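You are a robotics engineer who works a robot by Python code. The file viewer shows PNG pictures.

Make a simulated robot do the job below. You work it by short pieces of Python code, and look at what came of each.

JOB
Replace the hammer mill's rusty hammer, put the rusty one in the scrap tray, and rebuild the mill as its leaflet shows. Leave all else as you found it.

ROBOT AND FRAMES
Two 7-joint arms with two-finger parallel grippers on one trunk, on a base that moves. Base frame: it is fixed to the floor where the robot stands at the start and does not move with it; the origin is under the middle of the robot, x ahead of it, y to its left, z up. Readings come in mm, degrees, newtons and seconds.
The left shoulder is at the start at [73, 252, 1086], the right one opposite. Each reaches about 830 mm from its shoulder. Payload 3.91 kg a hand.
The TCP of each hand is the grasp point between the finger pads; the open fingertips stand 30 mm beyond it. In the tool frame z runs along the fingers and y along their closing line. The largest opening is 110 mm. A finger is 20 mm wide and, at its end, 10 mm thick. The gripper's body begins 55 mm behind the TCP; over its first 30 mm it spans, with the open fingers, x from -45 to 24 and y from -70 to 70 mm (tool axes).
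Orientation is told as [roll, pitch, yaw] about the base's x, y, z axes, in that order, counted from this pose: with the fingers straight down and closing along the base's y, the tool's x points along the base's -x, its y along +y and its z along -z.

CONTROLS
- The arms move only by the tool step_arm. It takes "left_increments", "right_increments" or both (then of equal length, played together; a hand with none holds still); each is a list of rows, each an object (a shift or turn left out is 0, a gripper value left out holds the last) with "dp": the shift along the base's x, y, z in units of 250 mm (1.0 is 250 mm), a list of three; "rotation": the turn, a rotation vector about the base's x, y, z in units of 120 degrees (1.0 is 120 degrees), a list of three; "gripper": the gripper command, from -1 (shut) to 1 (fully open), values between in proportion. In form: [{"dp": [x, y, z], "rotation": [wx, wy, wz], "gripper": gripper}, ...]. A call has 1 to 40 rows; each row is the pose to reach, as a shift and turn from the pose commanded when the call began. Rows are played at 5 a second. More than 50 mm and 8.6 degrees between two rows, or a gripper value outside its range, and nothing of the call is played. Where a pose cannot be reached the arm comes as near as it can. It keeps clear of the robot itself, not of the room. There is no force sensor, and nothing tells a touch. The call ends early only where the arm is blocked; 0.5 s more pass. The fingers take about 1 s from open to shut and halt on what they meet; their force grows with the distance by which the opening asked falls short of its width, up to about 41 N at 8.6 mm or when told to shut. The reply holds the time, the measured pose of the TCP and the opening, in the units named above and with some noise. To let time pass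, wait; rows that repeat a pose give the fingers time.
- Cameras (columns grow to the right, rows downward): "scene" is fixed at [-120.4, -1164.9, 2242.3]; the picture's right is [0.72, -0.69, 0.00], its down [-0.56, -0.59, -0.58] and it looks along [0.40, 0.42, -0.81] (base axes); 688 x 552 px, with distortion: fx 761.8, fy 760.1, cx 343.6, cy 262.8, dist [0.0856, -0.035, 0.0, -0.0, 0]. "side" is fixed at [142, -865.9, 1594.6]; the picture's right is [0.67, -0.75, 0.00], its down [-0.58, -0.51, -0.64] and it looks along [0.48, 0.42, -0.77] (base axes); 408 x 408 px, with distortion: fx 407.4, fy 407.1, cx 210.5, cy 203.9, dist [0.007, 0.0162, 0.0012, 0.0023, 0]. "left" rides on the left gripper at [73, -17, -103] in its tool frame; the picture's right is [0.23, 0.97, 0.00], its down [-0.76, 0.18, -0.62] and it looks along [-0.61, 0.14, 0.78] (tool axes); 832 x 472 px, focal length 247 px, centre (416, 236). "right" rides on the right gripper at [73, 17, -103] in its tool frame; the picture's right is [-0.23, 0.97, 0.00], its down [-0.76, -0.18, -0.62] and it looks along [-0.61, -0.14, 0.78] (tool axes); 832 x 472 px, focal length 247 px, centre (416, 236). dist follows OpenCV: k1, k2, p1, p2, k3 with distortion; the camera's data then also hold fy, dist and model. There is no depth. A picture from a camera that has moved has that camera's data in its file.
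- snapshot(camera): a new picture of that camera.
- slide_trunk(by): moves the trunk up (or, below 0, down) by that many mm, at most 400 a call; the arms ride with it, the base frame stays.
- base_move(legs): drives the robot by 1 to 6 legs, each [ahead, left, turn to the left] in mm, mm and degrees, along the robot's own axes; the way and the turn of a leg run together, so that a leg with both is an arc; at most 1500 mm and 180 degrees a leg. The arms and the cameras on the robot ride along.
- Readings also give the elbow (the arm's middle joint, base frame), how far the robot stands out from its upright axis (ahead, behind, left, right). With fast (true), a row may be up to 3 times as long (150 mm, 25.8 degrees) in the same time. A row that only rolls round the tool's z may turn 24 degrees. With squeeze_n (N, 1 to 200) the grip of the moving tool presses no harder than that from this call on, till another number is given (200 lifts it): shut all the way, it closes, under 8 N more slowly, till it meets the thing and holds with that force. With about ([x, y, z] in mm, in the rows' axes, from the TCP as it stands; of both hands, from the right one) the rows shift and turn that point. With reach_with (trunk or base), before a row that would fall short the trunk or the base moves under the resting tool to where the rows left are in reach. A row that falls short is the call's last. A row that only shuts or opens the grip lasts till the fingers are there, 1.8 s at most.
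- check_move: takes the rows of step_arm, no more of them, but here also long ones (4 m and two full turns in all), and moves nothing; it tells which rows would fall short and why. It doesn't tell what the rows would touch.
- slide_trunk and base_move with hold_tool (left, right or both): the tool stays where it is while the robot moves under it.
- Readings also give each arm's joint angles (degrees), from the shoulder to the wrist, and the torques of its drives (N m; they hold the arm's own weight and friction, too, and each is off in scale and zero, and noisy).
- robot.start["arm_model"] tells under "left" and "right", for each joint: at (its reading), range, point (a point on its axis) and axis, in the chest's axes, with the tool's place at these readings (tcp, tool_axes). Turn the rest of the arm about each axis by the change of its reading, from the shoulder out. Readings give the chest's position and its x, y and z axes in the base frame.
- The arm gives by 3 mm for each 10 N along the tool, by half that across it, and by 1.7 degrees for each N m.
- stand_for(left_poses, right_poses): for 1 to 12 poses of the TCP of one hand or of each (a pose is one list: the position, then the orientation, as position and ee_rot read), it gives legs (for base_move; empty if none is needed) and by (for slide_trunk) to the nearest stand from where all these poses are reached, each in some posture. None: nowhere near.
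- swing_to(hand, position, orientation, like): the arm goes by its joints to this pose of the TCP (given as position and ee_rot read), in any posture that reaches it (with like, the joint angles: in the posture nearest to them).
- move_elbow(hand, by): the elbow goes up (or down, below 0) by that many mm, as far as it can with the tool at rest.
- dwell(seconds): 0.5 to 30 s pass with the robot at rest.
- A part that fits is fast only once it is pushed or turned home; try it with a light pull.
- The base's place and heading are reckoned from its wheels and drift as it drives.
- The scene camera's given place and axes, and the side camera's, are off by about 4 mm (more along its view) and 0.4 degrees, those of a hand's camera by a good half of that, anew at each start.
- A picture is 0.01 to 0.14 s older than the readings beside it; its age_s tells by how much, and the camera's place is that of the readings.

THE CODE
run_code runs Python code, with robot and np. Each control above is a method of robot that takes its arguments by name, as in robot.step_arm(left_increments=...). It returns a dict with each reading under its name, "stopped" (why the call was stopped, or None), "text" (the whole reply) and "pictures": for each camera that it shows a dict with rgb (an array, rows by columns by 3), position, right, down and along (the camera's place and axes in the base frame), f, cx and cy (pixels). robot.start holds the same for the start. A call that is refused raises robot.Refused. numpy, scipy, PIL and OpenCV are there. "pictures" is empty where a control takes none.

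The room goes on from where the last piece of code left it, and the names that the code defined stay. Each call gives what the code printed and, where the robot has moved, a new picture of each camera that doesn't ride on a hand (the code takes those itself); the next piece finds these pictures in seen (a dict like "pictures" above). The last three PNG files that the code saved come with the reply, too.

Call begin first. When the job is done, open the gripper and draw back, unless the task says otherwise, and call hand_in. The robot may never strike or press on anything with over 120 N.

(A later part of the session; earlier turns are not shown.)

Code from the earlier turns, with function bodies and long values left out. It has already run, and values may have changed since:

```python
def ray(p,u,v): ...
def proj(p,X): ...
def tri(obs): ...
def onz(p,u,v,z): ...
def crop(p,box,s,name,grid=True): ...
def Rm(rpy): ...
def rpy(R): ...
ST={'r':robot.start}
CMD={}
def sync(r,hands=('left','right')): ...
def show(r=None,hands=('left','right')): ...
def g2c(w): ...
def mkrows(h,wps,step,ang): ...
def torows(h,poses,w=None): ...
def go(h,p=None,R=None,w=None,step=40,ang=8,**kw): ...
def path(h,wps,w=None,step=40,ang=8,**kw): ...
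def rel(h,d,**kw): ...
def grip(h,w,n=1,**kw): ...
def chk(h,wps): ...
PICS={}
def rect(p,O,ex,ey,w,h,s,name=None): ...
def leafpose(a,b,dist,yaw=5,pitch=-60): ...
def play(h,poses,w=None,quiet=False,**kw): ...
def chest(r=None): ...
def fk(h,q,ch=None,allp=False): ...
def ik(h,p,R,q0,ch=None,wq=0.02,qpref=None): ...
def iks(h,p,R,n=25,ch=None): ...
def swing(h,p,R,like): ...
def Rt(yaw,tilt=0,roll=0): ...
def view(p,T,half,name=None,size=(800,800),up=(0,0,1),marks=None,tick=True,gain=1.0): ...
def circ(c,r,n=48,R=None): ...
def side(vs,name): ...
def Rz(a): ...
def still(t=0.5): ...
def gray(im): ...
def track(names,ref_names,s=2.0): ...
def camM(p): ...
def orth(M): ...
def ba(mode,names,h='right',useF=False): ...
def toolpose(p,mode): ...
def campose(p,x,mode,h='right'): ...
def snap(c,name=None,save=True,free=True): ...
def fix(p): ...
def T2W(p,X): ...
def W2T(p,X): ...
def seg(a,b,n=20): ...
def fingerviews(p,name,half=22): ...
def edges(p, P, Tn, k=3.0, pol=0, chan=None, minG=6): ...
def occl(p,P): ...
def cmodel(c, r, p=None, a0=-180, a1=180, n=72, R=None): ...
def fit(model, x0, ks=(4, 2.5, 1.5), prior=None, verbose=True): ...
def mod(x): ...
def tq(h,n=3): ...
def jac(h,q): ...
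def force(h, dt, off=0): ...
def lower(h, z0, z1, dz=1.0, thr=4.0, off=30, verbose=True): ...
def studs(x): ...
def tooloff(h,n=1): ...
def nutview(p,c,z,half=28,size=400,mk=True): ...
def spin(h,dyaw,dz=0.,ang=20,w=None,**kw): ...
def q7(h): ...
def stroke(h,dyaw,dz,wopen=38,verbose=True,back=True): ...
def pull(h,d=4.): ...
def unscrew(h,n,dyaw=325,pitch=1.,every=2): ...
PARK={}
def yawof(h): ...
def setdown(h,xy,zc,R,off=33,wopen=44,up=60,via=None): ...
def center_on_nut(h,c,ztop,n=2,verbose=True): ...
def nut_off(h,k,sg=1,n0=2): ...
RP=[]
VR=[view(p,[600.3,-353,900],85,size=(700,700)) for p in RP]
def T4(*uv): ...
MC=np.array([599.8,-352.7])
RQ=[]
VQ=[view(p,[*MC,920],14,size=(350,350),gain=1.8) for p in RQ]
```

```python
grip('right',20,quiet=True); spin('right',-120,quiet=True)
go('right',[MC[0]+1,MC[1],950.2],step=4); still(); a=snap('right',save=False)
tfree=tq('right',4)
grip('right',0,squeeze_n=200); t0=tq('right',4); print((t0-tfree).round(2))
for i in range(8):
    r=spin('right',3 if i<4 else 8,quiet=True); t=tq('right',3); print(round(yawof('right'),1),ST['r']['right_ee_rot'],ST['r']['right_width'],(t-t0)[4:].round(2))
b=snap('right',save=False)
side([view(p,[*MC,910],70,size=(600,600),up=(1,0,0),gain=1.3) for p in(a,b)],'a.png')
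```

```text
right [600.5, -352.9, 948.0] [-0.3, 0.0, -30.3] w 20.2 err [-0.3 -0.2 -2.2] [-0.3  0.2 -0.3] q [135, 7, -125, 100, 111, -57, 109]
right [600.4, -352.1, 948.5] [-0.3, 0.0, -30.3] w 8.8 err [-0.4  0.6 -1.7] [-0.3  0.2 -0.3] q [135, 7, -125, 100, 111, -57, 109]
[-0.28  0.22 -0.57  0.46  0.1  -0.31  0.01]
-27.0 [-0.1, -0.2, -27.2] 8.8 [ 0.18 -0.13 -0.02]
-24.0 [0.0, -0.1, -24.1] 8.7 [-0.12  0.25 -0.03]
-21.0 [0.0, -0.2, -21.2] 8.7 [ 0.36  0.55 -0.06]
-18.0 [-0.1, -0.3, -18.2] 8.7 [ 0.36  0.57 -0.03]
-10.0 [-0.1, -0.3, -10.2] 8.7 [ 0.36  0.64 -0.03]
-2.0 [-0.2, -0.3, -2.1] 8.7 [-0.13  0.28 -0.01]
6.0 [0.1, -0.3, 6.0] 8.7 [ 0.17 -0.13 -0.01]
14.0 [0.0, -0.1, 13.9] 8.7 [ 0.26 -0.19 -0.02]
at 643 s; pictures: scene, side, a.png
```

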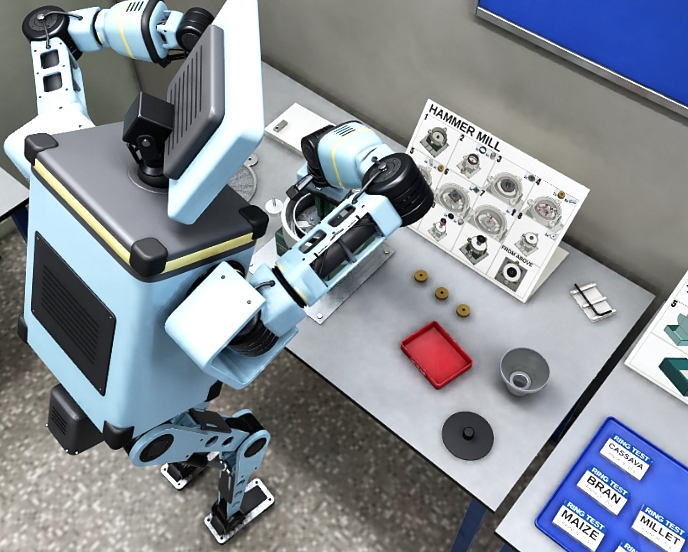

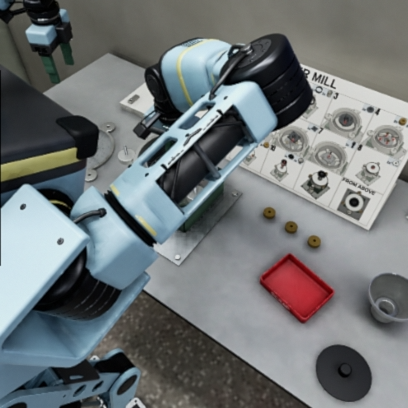

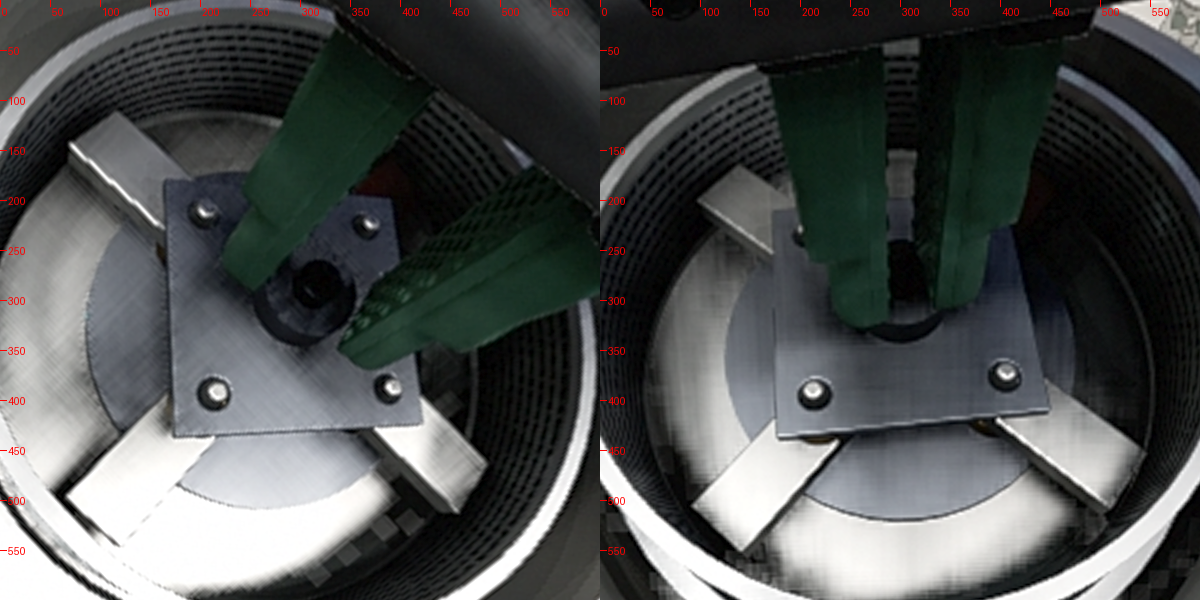

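```python
grip('right',20,quiet=True); spin('right',q7('right')-162,quiet=True)
for i in range(2):
    r=stroke('right',324,0.9,wopen=20); print(r['right_joint torques'])
rel('right',[0,0,12],quiet=True); spin('right',q7('right')+7,quiet=True)
go('right',[*MC,965],w=50,step=8,quiet=True); still(); p=snap('right',save=False)
side([VQ[2],view(p,[*MC,920],14,size=(350,350),gain=1.8)],'a.png')
grip('right',0,quiet=True); 
zz,F=lower('right',959,950,dz=0.7,off=30,thr=3.5); rel('right',[0,0,10])
```

```text
cmdz 951.1 z 949.7 [598.7, -352.6, 949.4] w 8.8 8.3 F [ 0.2 -3.5 -3.5] q7 -160.0
[16.98, -0.95, 7.89, -0.84, -0.22, 0.32, -0.06]
cmdz 952.0 z 949.8 [601.4, -352.7, 950.4] w 8.8 8.7 F [ 0.7 -1.7 -7.3] q7 -159.9
[18.57, -0.13, 8.33, 0.0, 0.05, -0.09, -0.03]
(958.3, 957.2, [-0.1, -0.3, 0.6])
(957.6, 956.6, [-0.1, -0.1, 0.4])
(956.9, 956.6, [-0.1, -0.1, 0.4])
(956.2, 956.6, [-1.7, 0.9, 2.8])
(955.5, 956.6, [-1.2, 0.9, 2.5])
(954.8, 956.6, [-0.7, -0.4, 5.4])
right [597.4, -352.6, 964.7] [0.0, -0.1, 82.8] w 0.2 err [-2.4  0.1 -0.1] [ 0.1 -0.  -0. ] q [129, 13, -112, 102, 103, -69, 0]
at 678 s; pictures: scene, side, a.png
```

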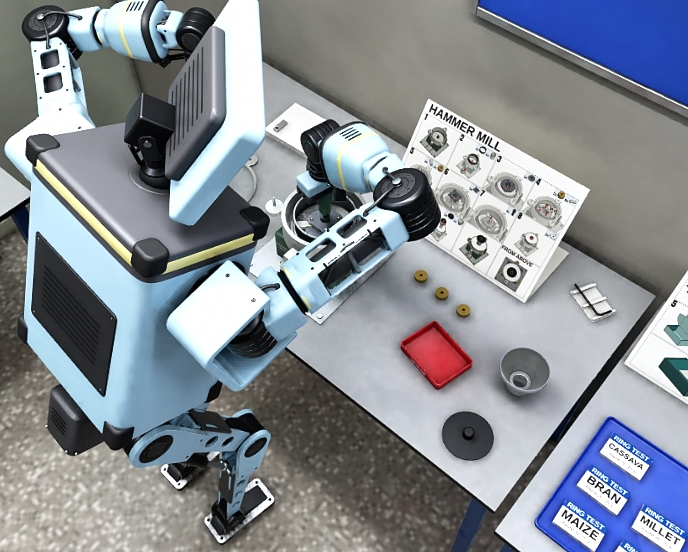

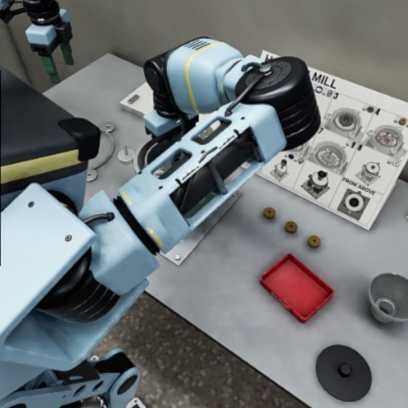

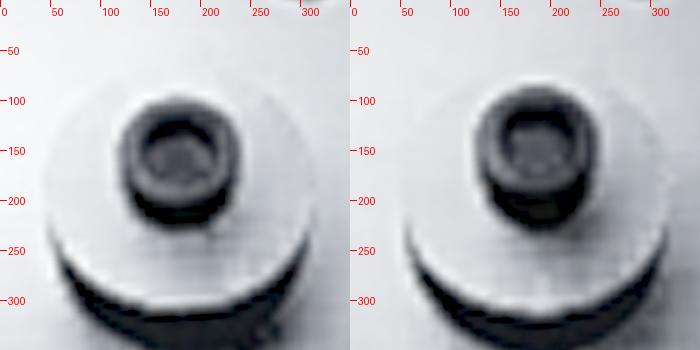

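```python
def unscrew(h,n,dyaw=324,pitch=1.,wopen=38):
    for i in range(n):
        stroke(h,dyaw,dyaw/360*pitch,back=False,verbose=False)
        dz,F=pull(h,3); print(i,'cmdz',(CMD[h][0][2]-3).round(1),'pull',dz,F,'w',ST['r'][h+'_width'],'q7',q7(h))
        if dz>1.3 and F>-3.5: print('FREE?'); return True
        go(h,CMD[h][0]-[0,0,3],step=2,quiet=True)
        grip(h,wopen,quiet=True); spin(h,-dyaw,0,ang=23.5,quiet=True)
    return False
go('left',[600,-190,1040],Rt(-90,35),quiet=True)
grip('right',20,quiet=True); spin('right',q7('right')-162,quiet=True)
go('right',[MC[0]+1,MC[1],951.5],step=4)
free=unscrew('right',6,wopen=20)
s=snap('left',save=False); view(s,[*MC,925],35,'b.png',size=(600,600),gain=1.4);
```

```text
right [599.9, -352.9, 949.4] [-0.1, 0.0, -79.2] w 20.1 err [-0.9 -0.2 -2.1] [-0.   0.1 -0.1] q [141, 5, -129, 101, 117, -53, 156]
0 cmdz 952.4 pull 0.1 -8.7 w 8.3 q7 -160.8
1 cmdz 953.3 pull 0.0 -6.5 w 8.5 q7 -161.0
2 cmdz 954.2 pull 0.1 -7.8 w 8.5 q7 -161.0
3 cmdz 955.1 pull 0.8 -4.3 w 8.2 q7 -161.0
4 cmdz 956.0 pull 2.2 0.6 w 8.5 q7 -160.5
FREE?
at 740 s; pictures: scene, side, b.png
```

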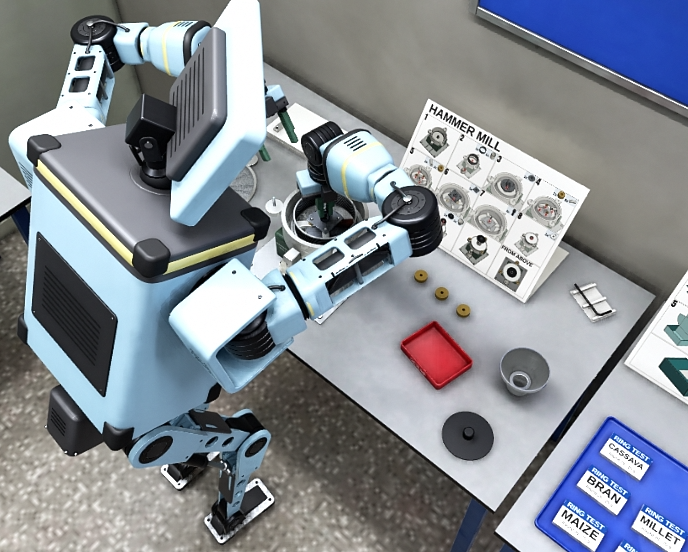

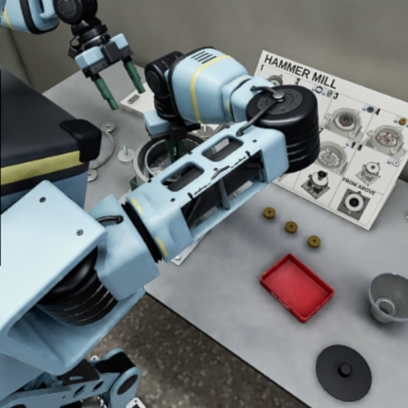

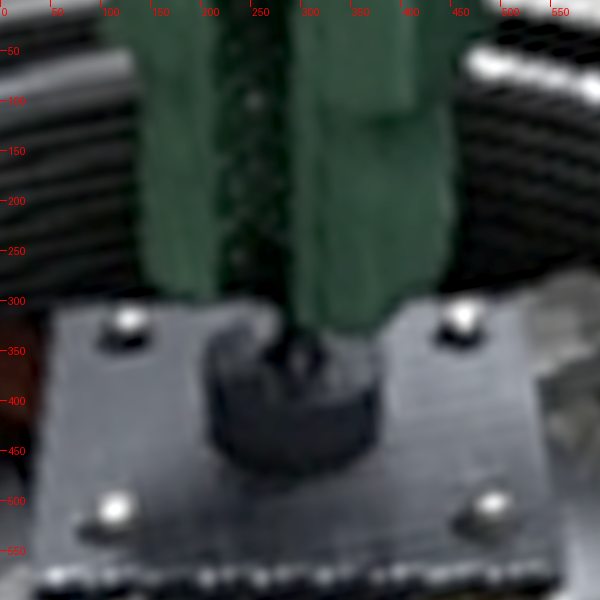

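```python
SCREW0=(CMD['right'][0].copy(),CMD['right'][1].copy()); snap('right','scr0',False)
for i in range(5):
    dz,F=pull('right',4); print(dz,F,ST['r']['right_width'])
    if F<-7: break
    if i==2: snap('right','scr1',False)
s=snap('left',save=False); view(s,[*MC,935],35,'b.png',size=(600,600),gain=1.4)
p=snap('right','scr2',False); view(p,[*MC,935],25,'a.png',size=(600,600),gain=1.8); print(CMD['right'][0],p['t'])
```

```text
5.8 0.1 8.5
3.4 0.4 8.5
3.8 0.3 8.5
4.1 0.5 8.5
3.1 0.2 8.5
[ 600.8 -352.7  979. ] [ 598.53468402 -353.35686757  977.86256706]
at 748 s; pictures: scene, side, b.png, a.png
```

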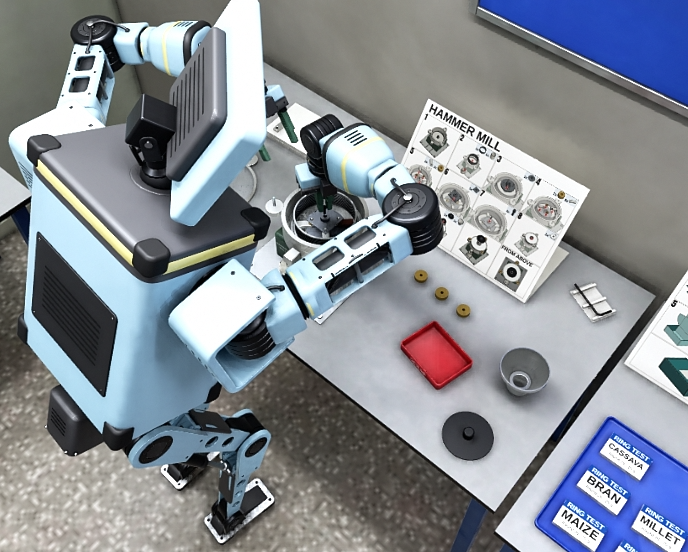

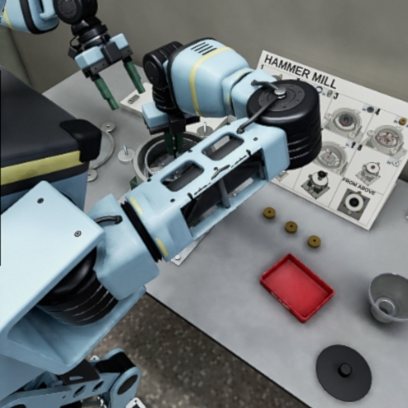

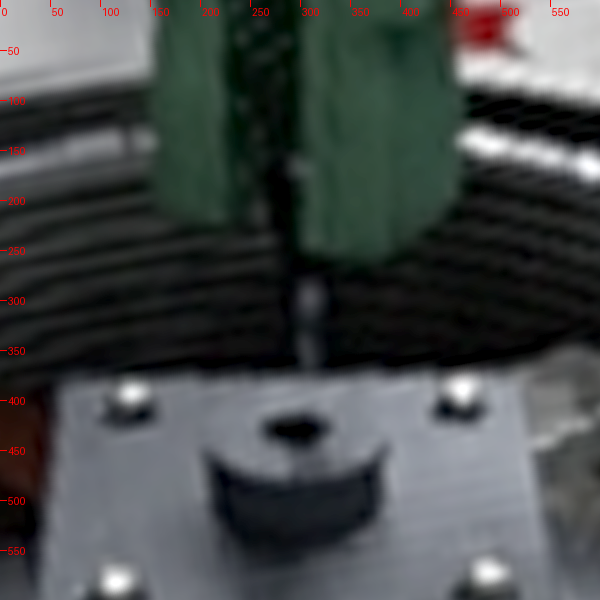

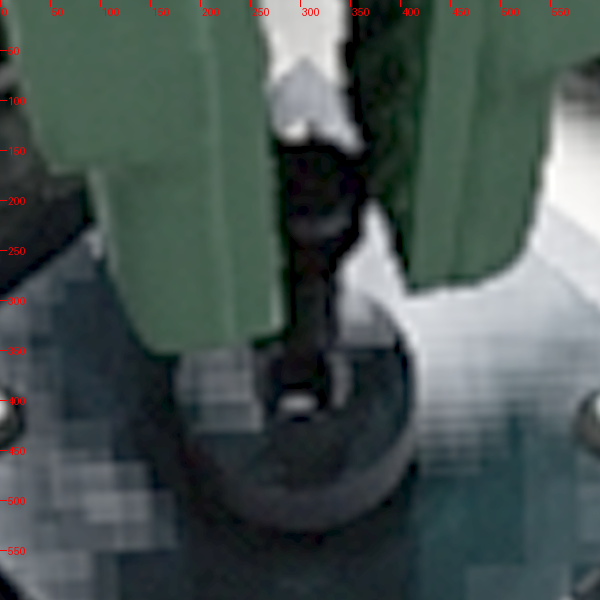

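```python
rel('right',[0,0,45],step=10,quiet=True); spin('right',-150,quiet=True)
go('left',[590,-120,1040],Rt(-90,10),quiet=True)
go('right',[600,-600,1040],Rt(90,0),step=25,quiet=True)
go('right',[610,-540,1030],Rt(90,35),step=25); still()
p=snap('right','scrheld',False); view(p,T2W(p,[0,0,35])[0],25,'b.png',size=(500,500),gain=1.8,up=-p['Rt'][:,2])
go('left',[*MC,1000],Rt(-84.5,0),w=40,step=25,quiet=True)
go('left',[*MC,968],step=10,quiet=True); LQ=[]
for i,d in enumerate((0,90,90,-270)):
    if d: spin('left',d,quiet=True)
    still(); LQ.append(snap('left',f'lq{i}',False))
spin('left',90); 
VL=[view(p,[*MC,912],45,size=(600,600),gain=1.3) for p in LQ]; side(VL[:2],'a.png'); side(VL[2:],'c.png')
```

```text
right [610.4, -541.3, 1029.4] [-0.1, -35.1, 90.1] w 8.5 err [ 0.4 -1.3 -0.6] [ 0.1 -0.1  0. ] q [132, 61, -112, 114, 123, -56, -50]
left [602.5, -353.8, 968.5] [0.1, -0.2, -84.3] w 40.3 err [ 2.7 -1.1  0.5] [-0.2 -0.1  0.2] q [125, 8, -108, 96, 102, -73, 0]
at 772 s; pictures: scene, side, b.png, a.png, c.png
```

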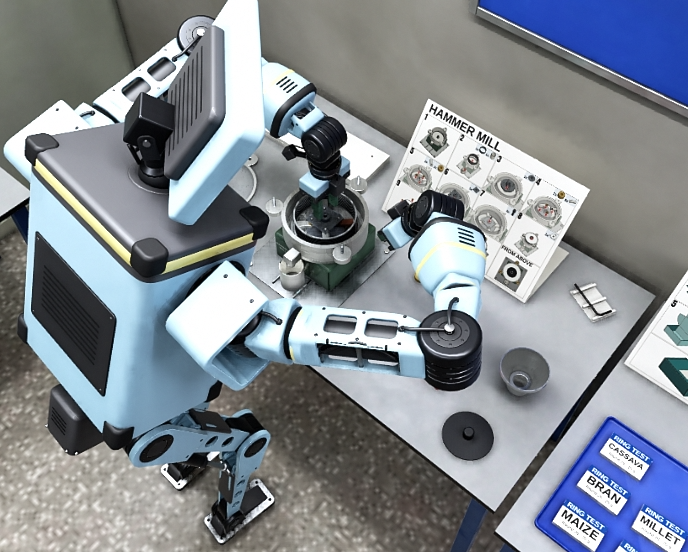

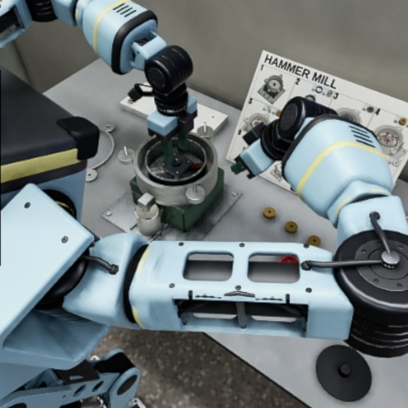

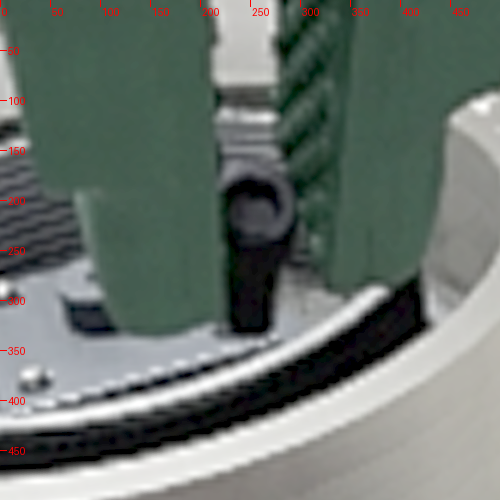

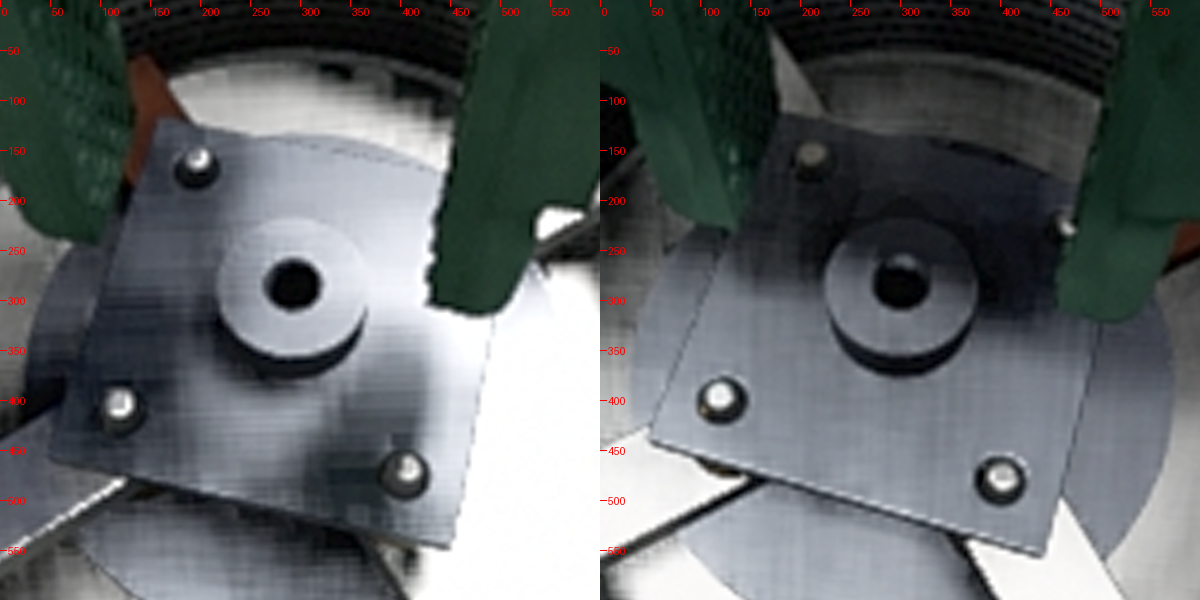

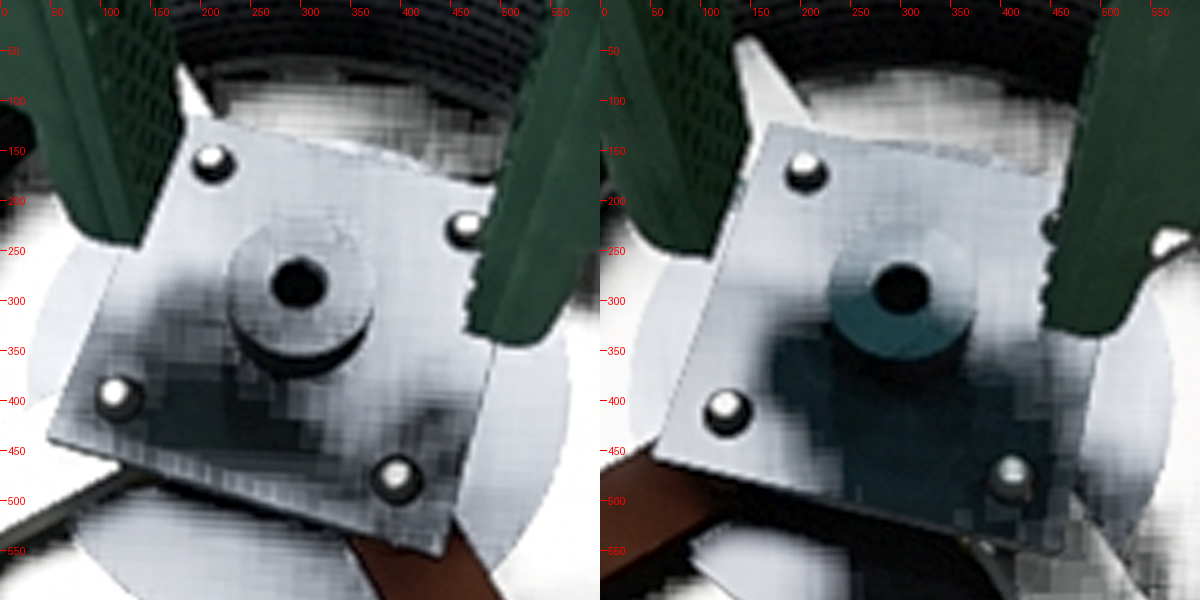

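```python
def lmodel(a,b,nrm,n=16,m=0.08):
    a=np.array(a,float); b=np.array(b,float); t=np.linspace(m,1-m,n)[:,None]; T=(b-a)/np.linalg.norm(b-a)
    return a+(b-a)*t,(np.tile(nrm,(n,1)),np.tile(T,(n,1)))
def rectm(p,c,yaw,hx,hy,thick=0,sides=(0,1,2,3),n=16,opt={},R=None):
    # silhouette of a flat box whose top centre is c
    R=Rz(yaw) if R is None else R; out=[]; c=np.array(c,float)
    for i,(nv,tv,d,l) in enumerate((((1,0,0),(0,1,0),hx,hy),((0,1,0),(1,0,0),hy,hx),((-1,0,0),(0,1,0),hx,hy),((0,-1,0),(1,0,0),hy,hx))):
        if i not in sides: continue
        nv=R@np.array(nv,float); tv=R@np.array(tv,float); m=c+nv*d
        if thick and (p['position']-m)@nv>0: m=m-R[:,2]*thick
        out.append((p,*lmodel(m-tv*l,m+tv*l,nv,n),opt))
    return out
def holem(p,c,r,n=20,pol=1): return (p,*cmodel(c,r,None,n=n),dict(pol=pol))
def pinpos(c,yaw,i,rad=29.7): a=np.radians(yaw-45+90*i); return np.array([c[0]+rad*np.cos(a),c[1]+rad*np.sin(a)])
for p in LQ:
    y=fit(lambda y:[holem(p,[y[0],y[1],918],y[2],24)],[*MC,3.8],ks=(2,1.5))
    y=fit(lambda y:[(p,*cmodel([y[0],y[1],918],y[2],p,n=48),dict())],[*MC,11],ks=(2,1.5))
    y=fit(lambda y:rectm(p,[y[0],y[1],909],y[2],y[3],y[3]),[*MC,5.5,29.5],ks=(2,1.5))
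    print(p['t']-p['cmd'][0])
VL=[view(p,[*MC,912],45,size=(600,600)) for p in LQ]
def T4(*uv): return tri([(v,*x) for v,x in zip(VL,uv) if x is not None])
print('hole',T4((292,284),(301,283),(299,283),(302,287)))
print('pin0',T4((198,161),(465,230),(397,475),(126,408)))
print('pin1',T4((120,405),(212,157),(467,225),(411,471)))
print('pin2',T4((405,468),(122,396),(212,158),None))
print('pin3',T4(None,(401,476),(115,392),(205,167)))
print('corner',T4((48,459),(180,113),None,None),T4((451,548),(51,438),(190,115),None),T4(None,(445,555),(47,437),(168,123)),T4((156,117),None,(443,554),(54,456)))
```

```text
[ 600.74 -352.12    4.2 ] [(24, 0.06)]
[ 600.7  -352.07   11.1 ] [(46, 0.07)]
[ 600.32 -351.59    4.28   29.76] [(12, 0.21), (12, 0.11), (9, 0.22), (9, 0.5)]
[3.28276108 0.22225834 1.28987956]
[ 599.8  -352.85    4.29] [(17, 0.03)]
[ 599.65 -352.85   11.02] [(41, 0.07)]
[ 599.09 -352.95    4.39   29.64] [(11, 0.18), (9, 0.53), (14, 0.11), (10, 0.26)]
[ 2.50489279 -0.7002621   0.55088468]
[ 599.77 -352.89    4.18] [(24, 0.06)]
[ 599.91 -352.9    11.03] [(42, 0.12)]
[ 599.95 -353.37    4.58   29.76] [(7, 0.12), (12, 0.2), (8, 0.09), (16, 0.08)]
[ 2.71227417 -0.55991328  0.42305663]
[ 600.77 -352.1     4.25] [(24, 0.05)]
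[ 600.66 -352.08   11.01] [(44, 0.12)]
[ 601.3  -351.89    3.7    29.75] [(7, 0.13), (8, 0.15), (13, 0.26), (8, 0.13)]
[ 2.62443467 -0.70198089  0.51689322]
hole (array([ 600.2, -352.5,  917.4]), [[4.9, 0.8], [-1.2, -1.3], [4.2, 0.9], [-1.6, -0.5]])
pin0 (array([ 622.5, -372.3,  908.8]), [[3.2, 4.6], [2.0, -4.4], [1.5, 2.1], [-0.4, -2.4]])
pin1 (array([ 619.6, -329.9,  909.7]), [[4.3, 0.8], [-0.7, -1.1], [3.5, 0.6], [-0.8, -0.4]])
pin2 (array([ 577.4, -333.1,  909.5]), [[4.7, 0.2], [-0.5, -1.7], [2.7, 1.4]])
pin3 (array([ 580. , -375.3,  909.2]), [[-1.9, 1.4], [3.6, 1.4], [-0.8, -2.5]])
corner (array([ 628.6, -320.2,  904.6]), [[0.9, 1.0], [0.8, -0.9]]) (array([ 568.7, -324.8,  905.5]), [[0.1, 0.1], [-1.6, -2.0], [-1.5, 1.6]]) (array([ 572.4, -384.7,  906.5]), [[-1.4, -0.5], [0.2, 1.3], [-0.1, -0.8]]) (array([ 632.5, -379.8,  907.4]), [[3.8, 0.6], [4.6, -0.4], [-0.8, -0.1]])
at 772 s; pictures: none, as the robot has not moved
```

```python
for n in('ro0','ro1','ro2','ro3','rq0','rq1','rq2','rq3','scr0','scr1','scr2','cv0','cv1'):
    p=PICS[n]; print(n,end=' ')
    y=fit(lambda y:rectm(p,[y[0],y[1],908.5],y[2],y[3],y[3],n=24),[*MC,5,29.7],ks=(3,2,1.5))
```

```text
ro0 [ 599.93 -353.19    5.76   29.41] [(24, 0.16), (23, 0.16), (19, 0.44), (24, 0.12)]
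ro1 [ 599.66 -352.32    5.98   29.91] [(23, 0.12), (22, 0.32), (19, 0.89), (24, 0.2)]
ro2 [ 599.89 -353.      6.02   29.67] [(21, 0.2), (20, 0.19), (23, 0.08), (23, 0.05)]
ro3 [ 599.12 -353.17    5.65   29.91] [(24, 0.11), (22, 0.18), (23, 0.14), (23, 0.06)]
rq0 [ 599.31 -352.62    5.82   29.71] [(13, 0.13), (19, 0.1), (23, 0.16), (21, 0.06)]
rq1 [ 599.81 -352.99    5.88   29.8 ] [(8, 0.34), (13, 0.34), (23, 0.06), (23, 0.05)]
rq2 [ 600.11 -352.55    5.89   29.82] [(23, 0.17), (14, 0.4), (13, 0.1), (21, 0.07)]
rq3 [ 599.65 -353.04    5.67   29.84] [(24, 0.13), (24, 0.14), (19, 0.43), (14, 0.17)]
scr0 [ 600.18 -352.65    3.97   29.96] [(24, 0.23), (21, 0.25), (10, 0.09), (6, 0.07)]
scr1 [ 599.59 -353.32    4.16   29.88] [(24, 0.32), (24, 0.18), (9, 0.06), (7, 0.07)]
scr2 [ 599.56 -352.79    4.01   29.95] [(23, 0.13), (21, 0.35), (9, 0.09), (10, 0.03)]
cv0 [ 599.99 -352.36    5.05   30.05] [(13, 0.2), (20, 0.17), (19, 0.17), (11, 0.49)]
cv1 [ 598.85 -352.81    5.07   29.55] [(12, 0.72), (19, 0.46), (22, 0.32), (22, 0.26)]
at 772 s; pictures: none, as the robot has not moved
```

```python
def yaw_t(p): return rpy(p['Rt'])[2]
def plate_rel(p,z=908.5,c=None,yaw=4.1,verbose=True):
    c=MC if c is None else c
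    y=fit(lambda y:rectm(p,[y[0],y[1],z],y[2],29.8,29.8,n=20)+[holem(p,[y[0],y[1],z+9.3],4.2,24),(p,*cmodel([y[0],y[1],z+9.3],11.03,p,n=48),dict())],[*c,yaw],ks=(3,2,1.5),verbose=False)
    if verbose: print('plate',y.round(2),'rel',(y[:2]-p['t'][:2]).round(2),'dyaw',round((y[2]-yaw_t(p)+45)%90-45,2),'tz',p['t'][2].round(1))
    return y
go('left',[MC[0]-2.3,MC[1]+.5,950],Rt(-86,0),w=72,step=6,quiet=True)
for i in range(3):
    still(); p=snap('left',save=False); y=plate_rel(p); e=y[:2]-p['t'][:2]
    if np.linalg.norm(e)<0.5: break
    rel('left',[e[0]*.7,e[1]*.7,0],quiet=True)
rel('left',[0,0,930-CMD['left'][0][2]],step=4); still(); p=snap('left','plg0',False); plate_rel(p)
grip('left',0,squeeze_n=25); still(); p=snap('left','plg1'); plate_rel(p)
PL0=(CMD['left'][0].copy(),CMD['left'][1].copy())
s=snap('right',save=False); view(s,[*MC,910],70,'b.png',size=(700,600),gain=1.4);
```

```text
plate [ 600.36 -351.81    4.4 ] rel [0.19 0.01] dyaw 0.32 tz 950.3
left [600.2, -352.7, 930.4] [0.1, 0.0, -85.9] w 72.1 err [ 2.7 -0.5  0.4] [ 0.  -0.1  0.1] q [124, 8, -111, 96, 99, -69, -1]
plate [ 600.17 -352.58    4.15] rel [-0.13  0.17] dyaw 0.1 tz 931.4
left [600.0, -352.8, 930.6] [0.1, 0.0, -86.0] w 59.9 err [ 2.5 -0.6  0.6] [ 0.  -0.1  0. ] q [124, 8, -111, 96, 99, -69, -1]
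plate [ 600.3  -352.75    4.84] rel [ 0.02 -0.  ] dyaw 0.74 tz 931.5
at 777 s; pictures: scene, side, plg1.png, b.png
```

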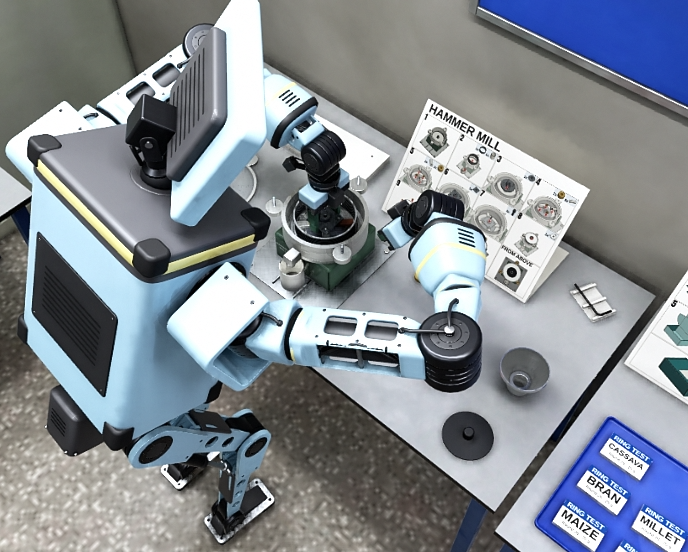

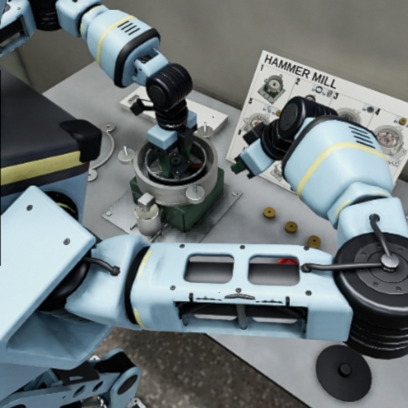

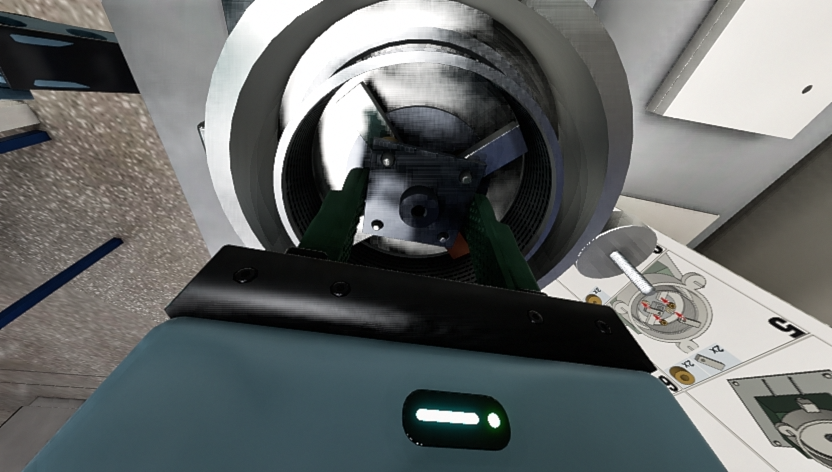

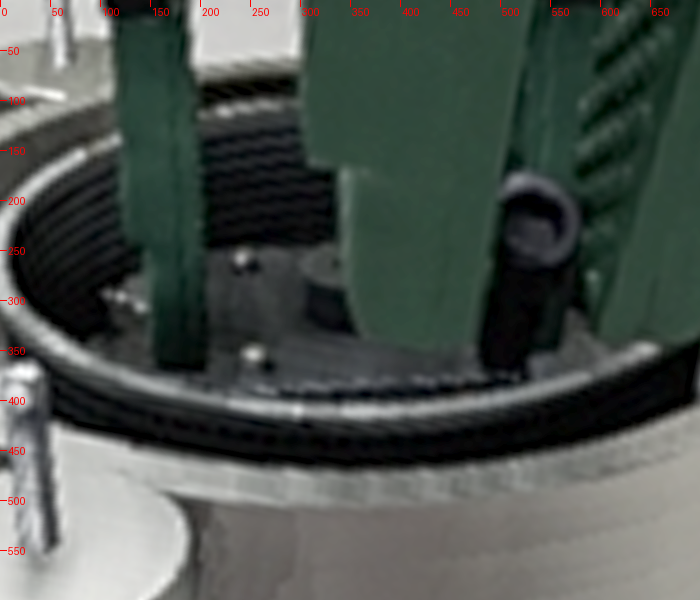

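```python
go('right',[620,-520,1090],Rt(92,42),step=20,quiet=True)
for i in range(4):
    dz,F=pull('left',3); print(dz,F,ST['r']['left_width'])
    if F<-10: break
    snap('left',f'plup{i}',False)
s=snap('right',save=False); view(s,[*MC,910],70,'b.png',size=(700,600),gain=1.4)
side([view(PICS[n],[*MC,912],50,size=(600,600),gain=1.8) for n in('plg1','plup3')],'a.png')
```

```text
3.3 -0.3 59.9
2.9 -0.3 59.9
2.2 -0.2 59.9
3.2 0.1 59.9
at 785 s; pictures: scene, side, b.png, a.png
```

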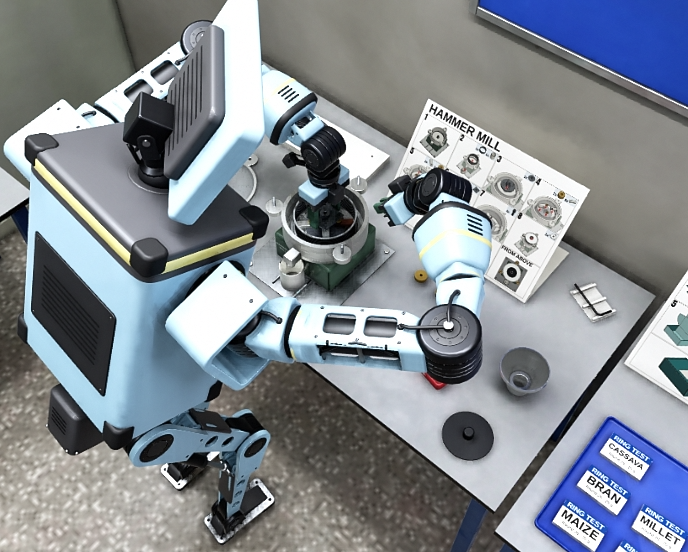

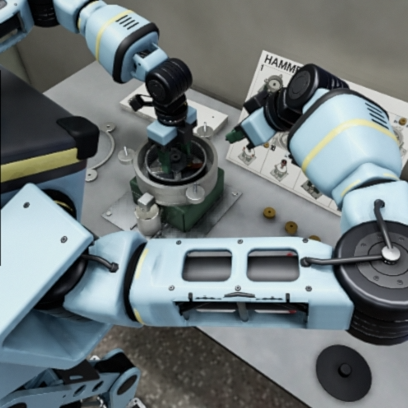

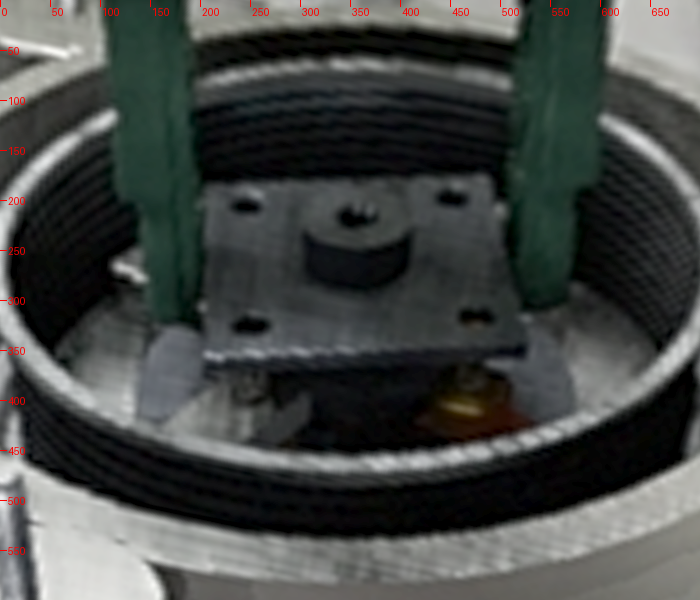

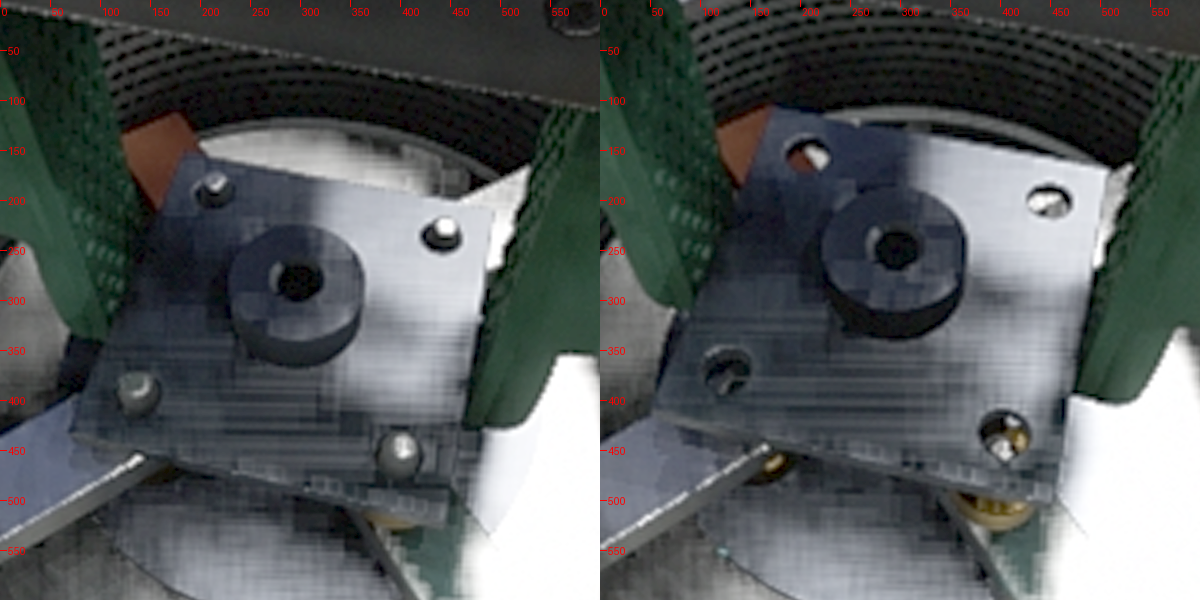

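```python
path('left',[([*CMD['left'][0][:2],1020],None),([540,-10,1020],None),([540,-10,855],None)],step=20)
zz,F=lower('left',840,828,off=27,thr=3)
p=snap('left','g3'); print(CMD['left'][0],p['t'])
```

```text
left [542.3, -11.9, 855.3] [-0.2, 0.4, -86.0] w 59.9 err [ 2.3 -1.9  0.3] [0.4 0.2 0. ] q [117, 66, -121, 122, 76, -66, -27]
(839.0, 838.4, [-0.2, 0.1, 0.5])
(838.0, 839.3, [0.0, 0.0, 0.4])
(837.0, 837.2, [-0.2, 0.3, 0.7])
(836.0, 836.8, [-0.1, 0.3, 0.7])
(835.0, 835.4, [-0.2, 0.3, 0.7])
(834.0, 835.2, [-0.3, 0.5, 3.1])
[540. -10. 834.] [541.99417169 -11.50845517 835.32789028]
at 800 s; pictures: scene, side, g3.png
```

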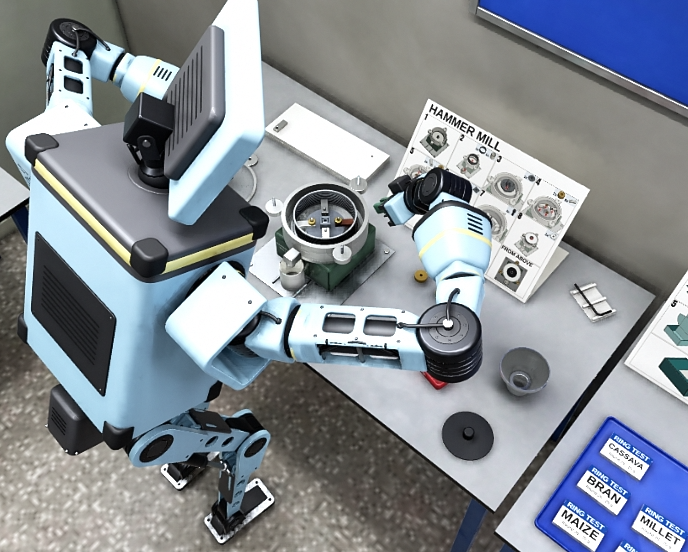

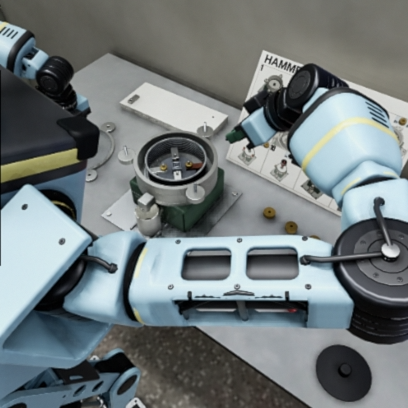

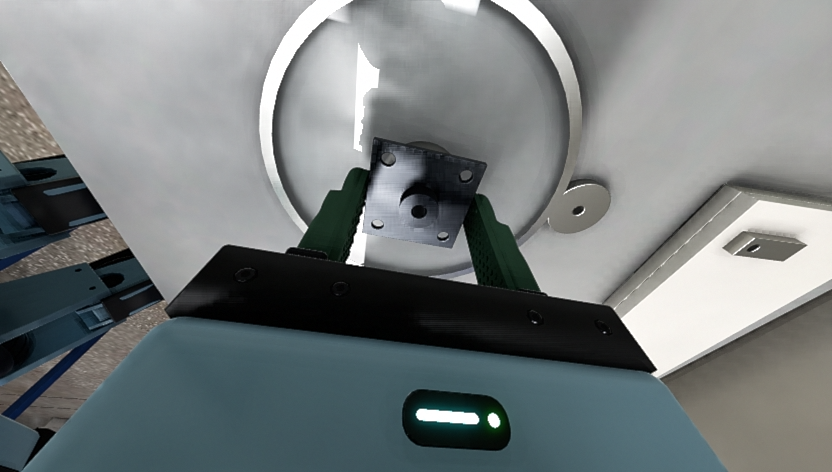

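```python
PICS['plpark_held']=PICS['g3']
go('left',[540,-10,835],quiet=True); PARK['plate']=(CMD['left'][0].copy(),CMD['left'][1].copy()); grip('left',74,quiet=True); snap('left','plpark_open',False)
rel('left',[0,0,40],step=8,quiet=True)
path('left',[([540,-10,1020],None),([MC[0]-2.3,MC[1]+.5,1010],None),([MC[0]-2.3,MC[1]+.5,972],None)],w=100,step=25,quiet=True)
LR=[]
for i,d in enumerate((45,90,-180,-90)):
    spin('left',d,quiet=True); still(); LR.append(snap('left',f'lr{i}',False)); print(yawof('left'),q7('left'))
VL=[view(p,[*MC,900],70,size=(700,700),gain=1.4) for p in LR]; side(VL[:2],'a.png'); side(VL[2:],'c.png')
```

```text
-41.0 43.1
48.99999999999999 131.9
-131.0 -46.2
139.00000000000003 -135.8
at 815 s; pictures: scene, side, a.png, c.png
```

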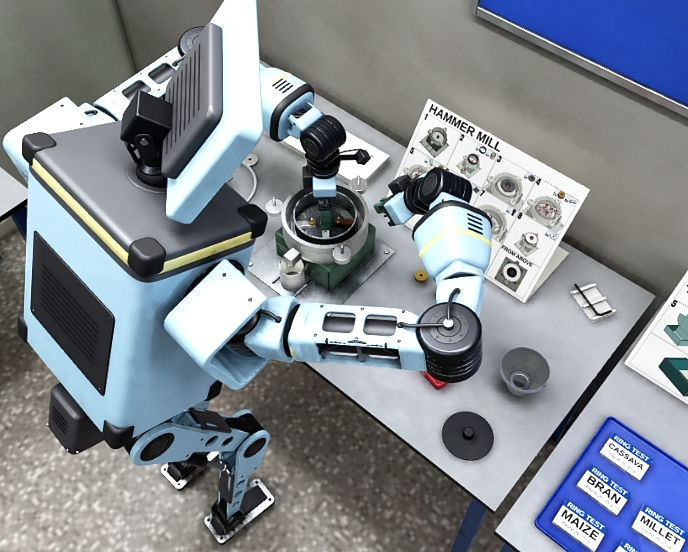

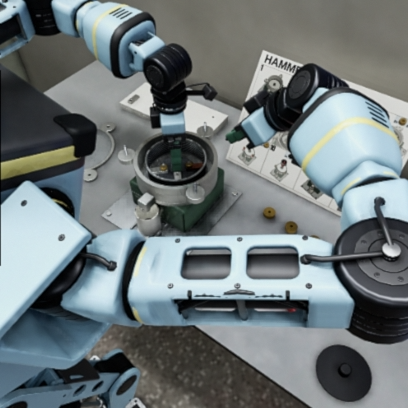

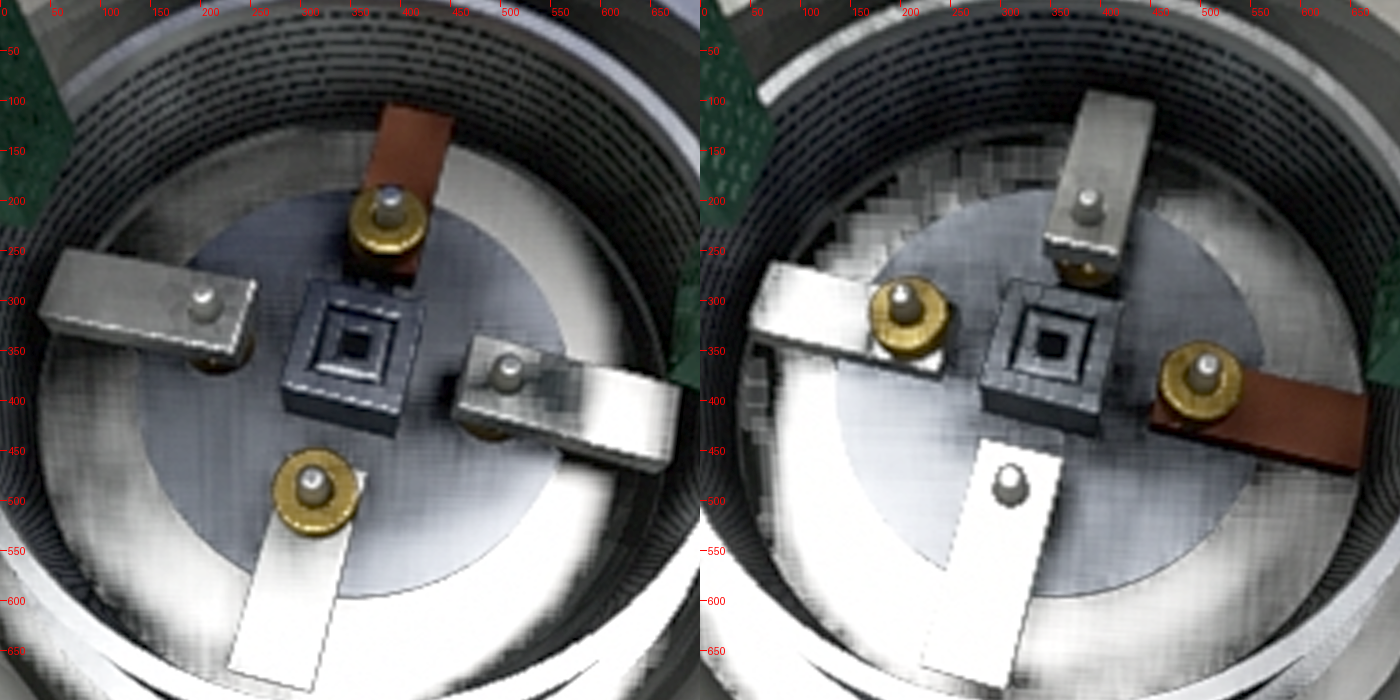

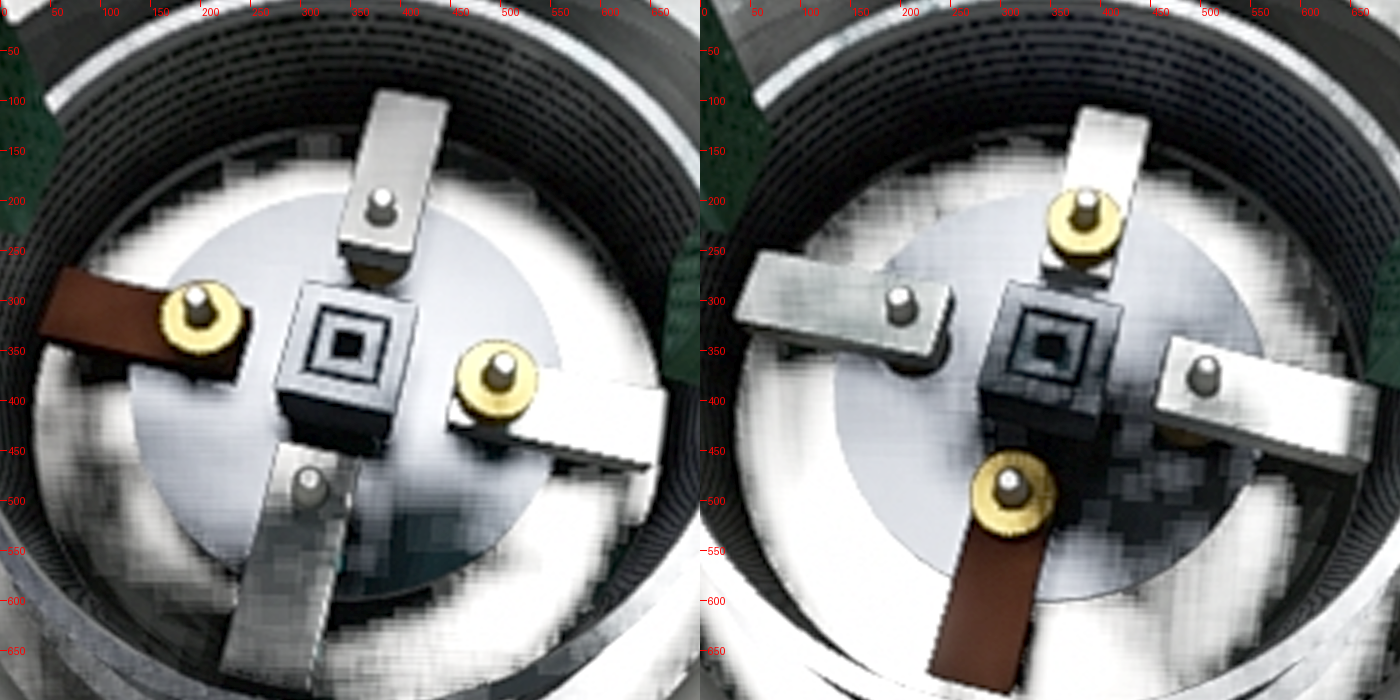

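```python
VL=[view(p,[*MC,900],70,size=(700,700)) for p in LR]
print('pin0',T4((390,193),(508,363),(196,295),(309,481)))
print('pin1',T4((204,294),(389,197),(309,477),(506,370)))
print('pin2',T4((312,481),(202,294),(503,362),(385,199)))
print('pin3',T4((510,366),(311,475),(381,199),(201,297)))
print('shaft',T4((355,343),(351,344),(347,346),(349,347)))
for p in LR:
    y=fit(lambda y:[(p,*cmodel([y[0],y[1],904.5],y[2],p,-100,100,n=30),dict())],[622.4,-372,8],ks=(2,1.5))
def hamm(p,hole,ang,z,L0=9,L1=35,hw=8,thick=8,sides=(0,1,2,3),R=None,n=16):
    R=Rz(ang) if R is None else R
    c=np.array([hole[0],hole[1],z])+R[:,0]*(L1-L0)/2
    return rectm(p,c,ang,(L0+L1)/2,hw,thick,sides,R=R,n=n)
y=fit(lambda y:sum([hamm(p,y[:2],y[2],y[3],y[4],y[5],y[6]) for p in LR],[]),[622.4,-372,-41,896.5,9,35,8],ks=(2,1.5),prior=[1,1,.001,.001,.001,.001,.001])
side([view(p,[630,-378,900],32,size=(350,350),gain=1.5,marks=[m[1] for m in hamm(p,y[:2],y[2],y[3],y[4],y[5],y[6])]) for p in LR],'a.png')
spin('left',180,quiet=True)
U=np.array([np.cos(np.radians(-41)),np.sin(np.radians(-41))])
c=MC+U*52+[-2.5,.5]
go('left',[*c,965],w=0,quiet=True); go('left',[*c,940],step=8,quiet=True); still(); p=snap('left',save=False); print(p['t'])
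zz,F=lower('left',930,922,dz=0.7,thr=3); p=snap('left',save=False); print(p['t']); rel('left',[0,0,22])
```

```text
pin0 (array([ 622.9, -372.7,  910.9]), [[-2.5, 0.6], [1.0, 1.4], [-0.7, -0.8], [-0.7, -1.3]])
pin1 (array([ 619.8, -330.4,  909.8]), [[-3.1, -1.6], [0.4, 2.8], [-0.5, 1.0], [-1.5, -2.3]])
pin2 (array([ 577.1, -333.4,  909.7]), [[-2.2, -3.1], [-1.5, 2.0], [1.8, 0.1], [-0.4, 0.6]])
pin3 (array([ 580.5, -375.5,  909.9]), [[-5.1, -1.9], [-0.8, 3.0], [1.2, -0.8], [-1.5, -0.1]])
shaft (array([ 600.1, -353.1,  902.5]), [[-3.9, 0.1], [1.1, 2.0], [0.9, -2.0], [-0.1, -0.1]])
[ 620.47 -371.83    8.05] [(30, 0.17)]
[ 622.44 -372.6     7.41] [(29, 0.15)]
[ 623.48 -371.58    7.44] [(25, 0.21)]
[ 623.66 -372.43    7.49] [(30, 0.08)]
[ 622.61 -371.69  -40.42  894.26    8.88   34.83    7.77] [(16, 0.16), (14, 0.41), (14, 0.55), (13, 1.22), (16, 0.37), (13, 0.23), (5, 1.07), (16, 0.15), (16, 0.18), (12, 0.2), (13, 0.93), (13, 0.17), (16, 0.1), (9, 0.11), (10, 0.32), (16, 0.17)]
[ 640.11060506 -387.06687289  940.18728542]
(929.3, 929.5, [-0.1, 0.1, 0.2])
(928.6, 929.3, [-0.1, 0.2, 0.1])
(927.9, 929.4, [-0.0, 0.1, 0.1])
(927.2, 925.9, [-0.1, 0.3, 0.4])
(926.5, 927.0, [-0.1, 0.3, 0.5])
(925.8, 927.1, [-0.0, 0.2, 0.1])
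(925.1, 926.1, [-0.2, -0.4, 0.5])
(924.4, 925.9, [-0.3, 0.3, 2.3])
(923.7, 925.7, [0.3, 0.5, 2.6])
(923.0, 925.6, [-0.4, 0.9, 4.3])
[ 639.22405658 -386.8781744   925.68449127]
left [637.1, -386.3, 945.0] [0.0, 0.1, -40.9] w 0.0 err [0.6 0.  0. ] [0.1 0.1 0.1] q [120, 1, -108, 82, 101, -74, 36]
at 834 s; pictures: scene, side, a.png
```

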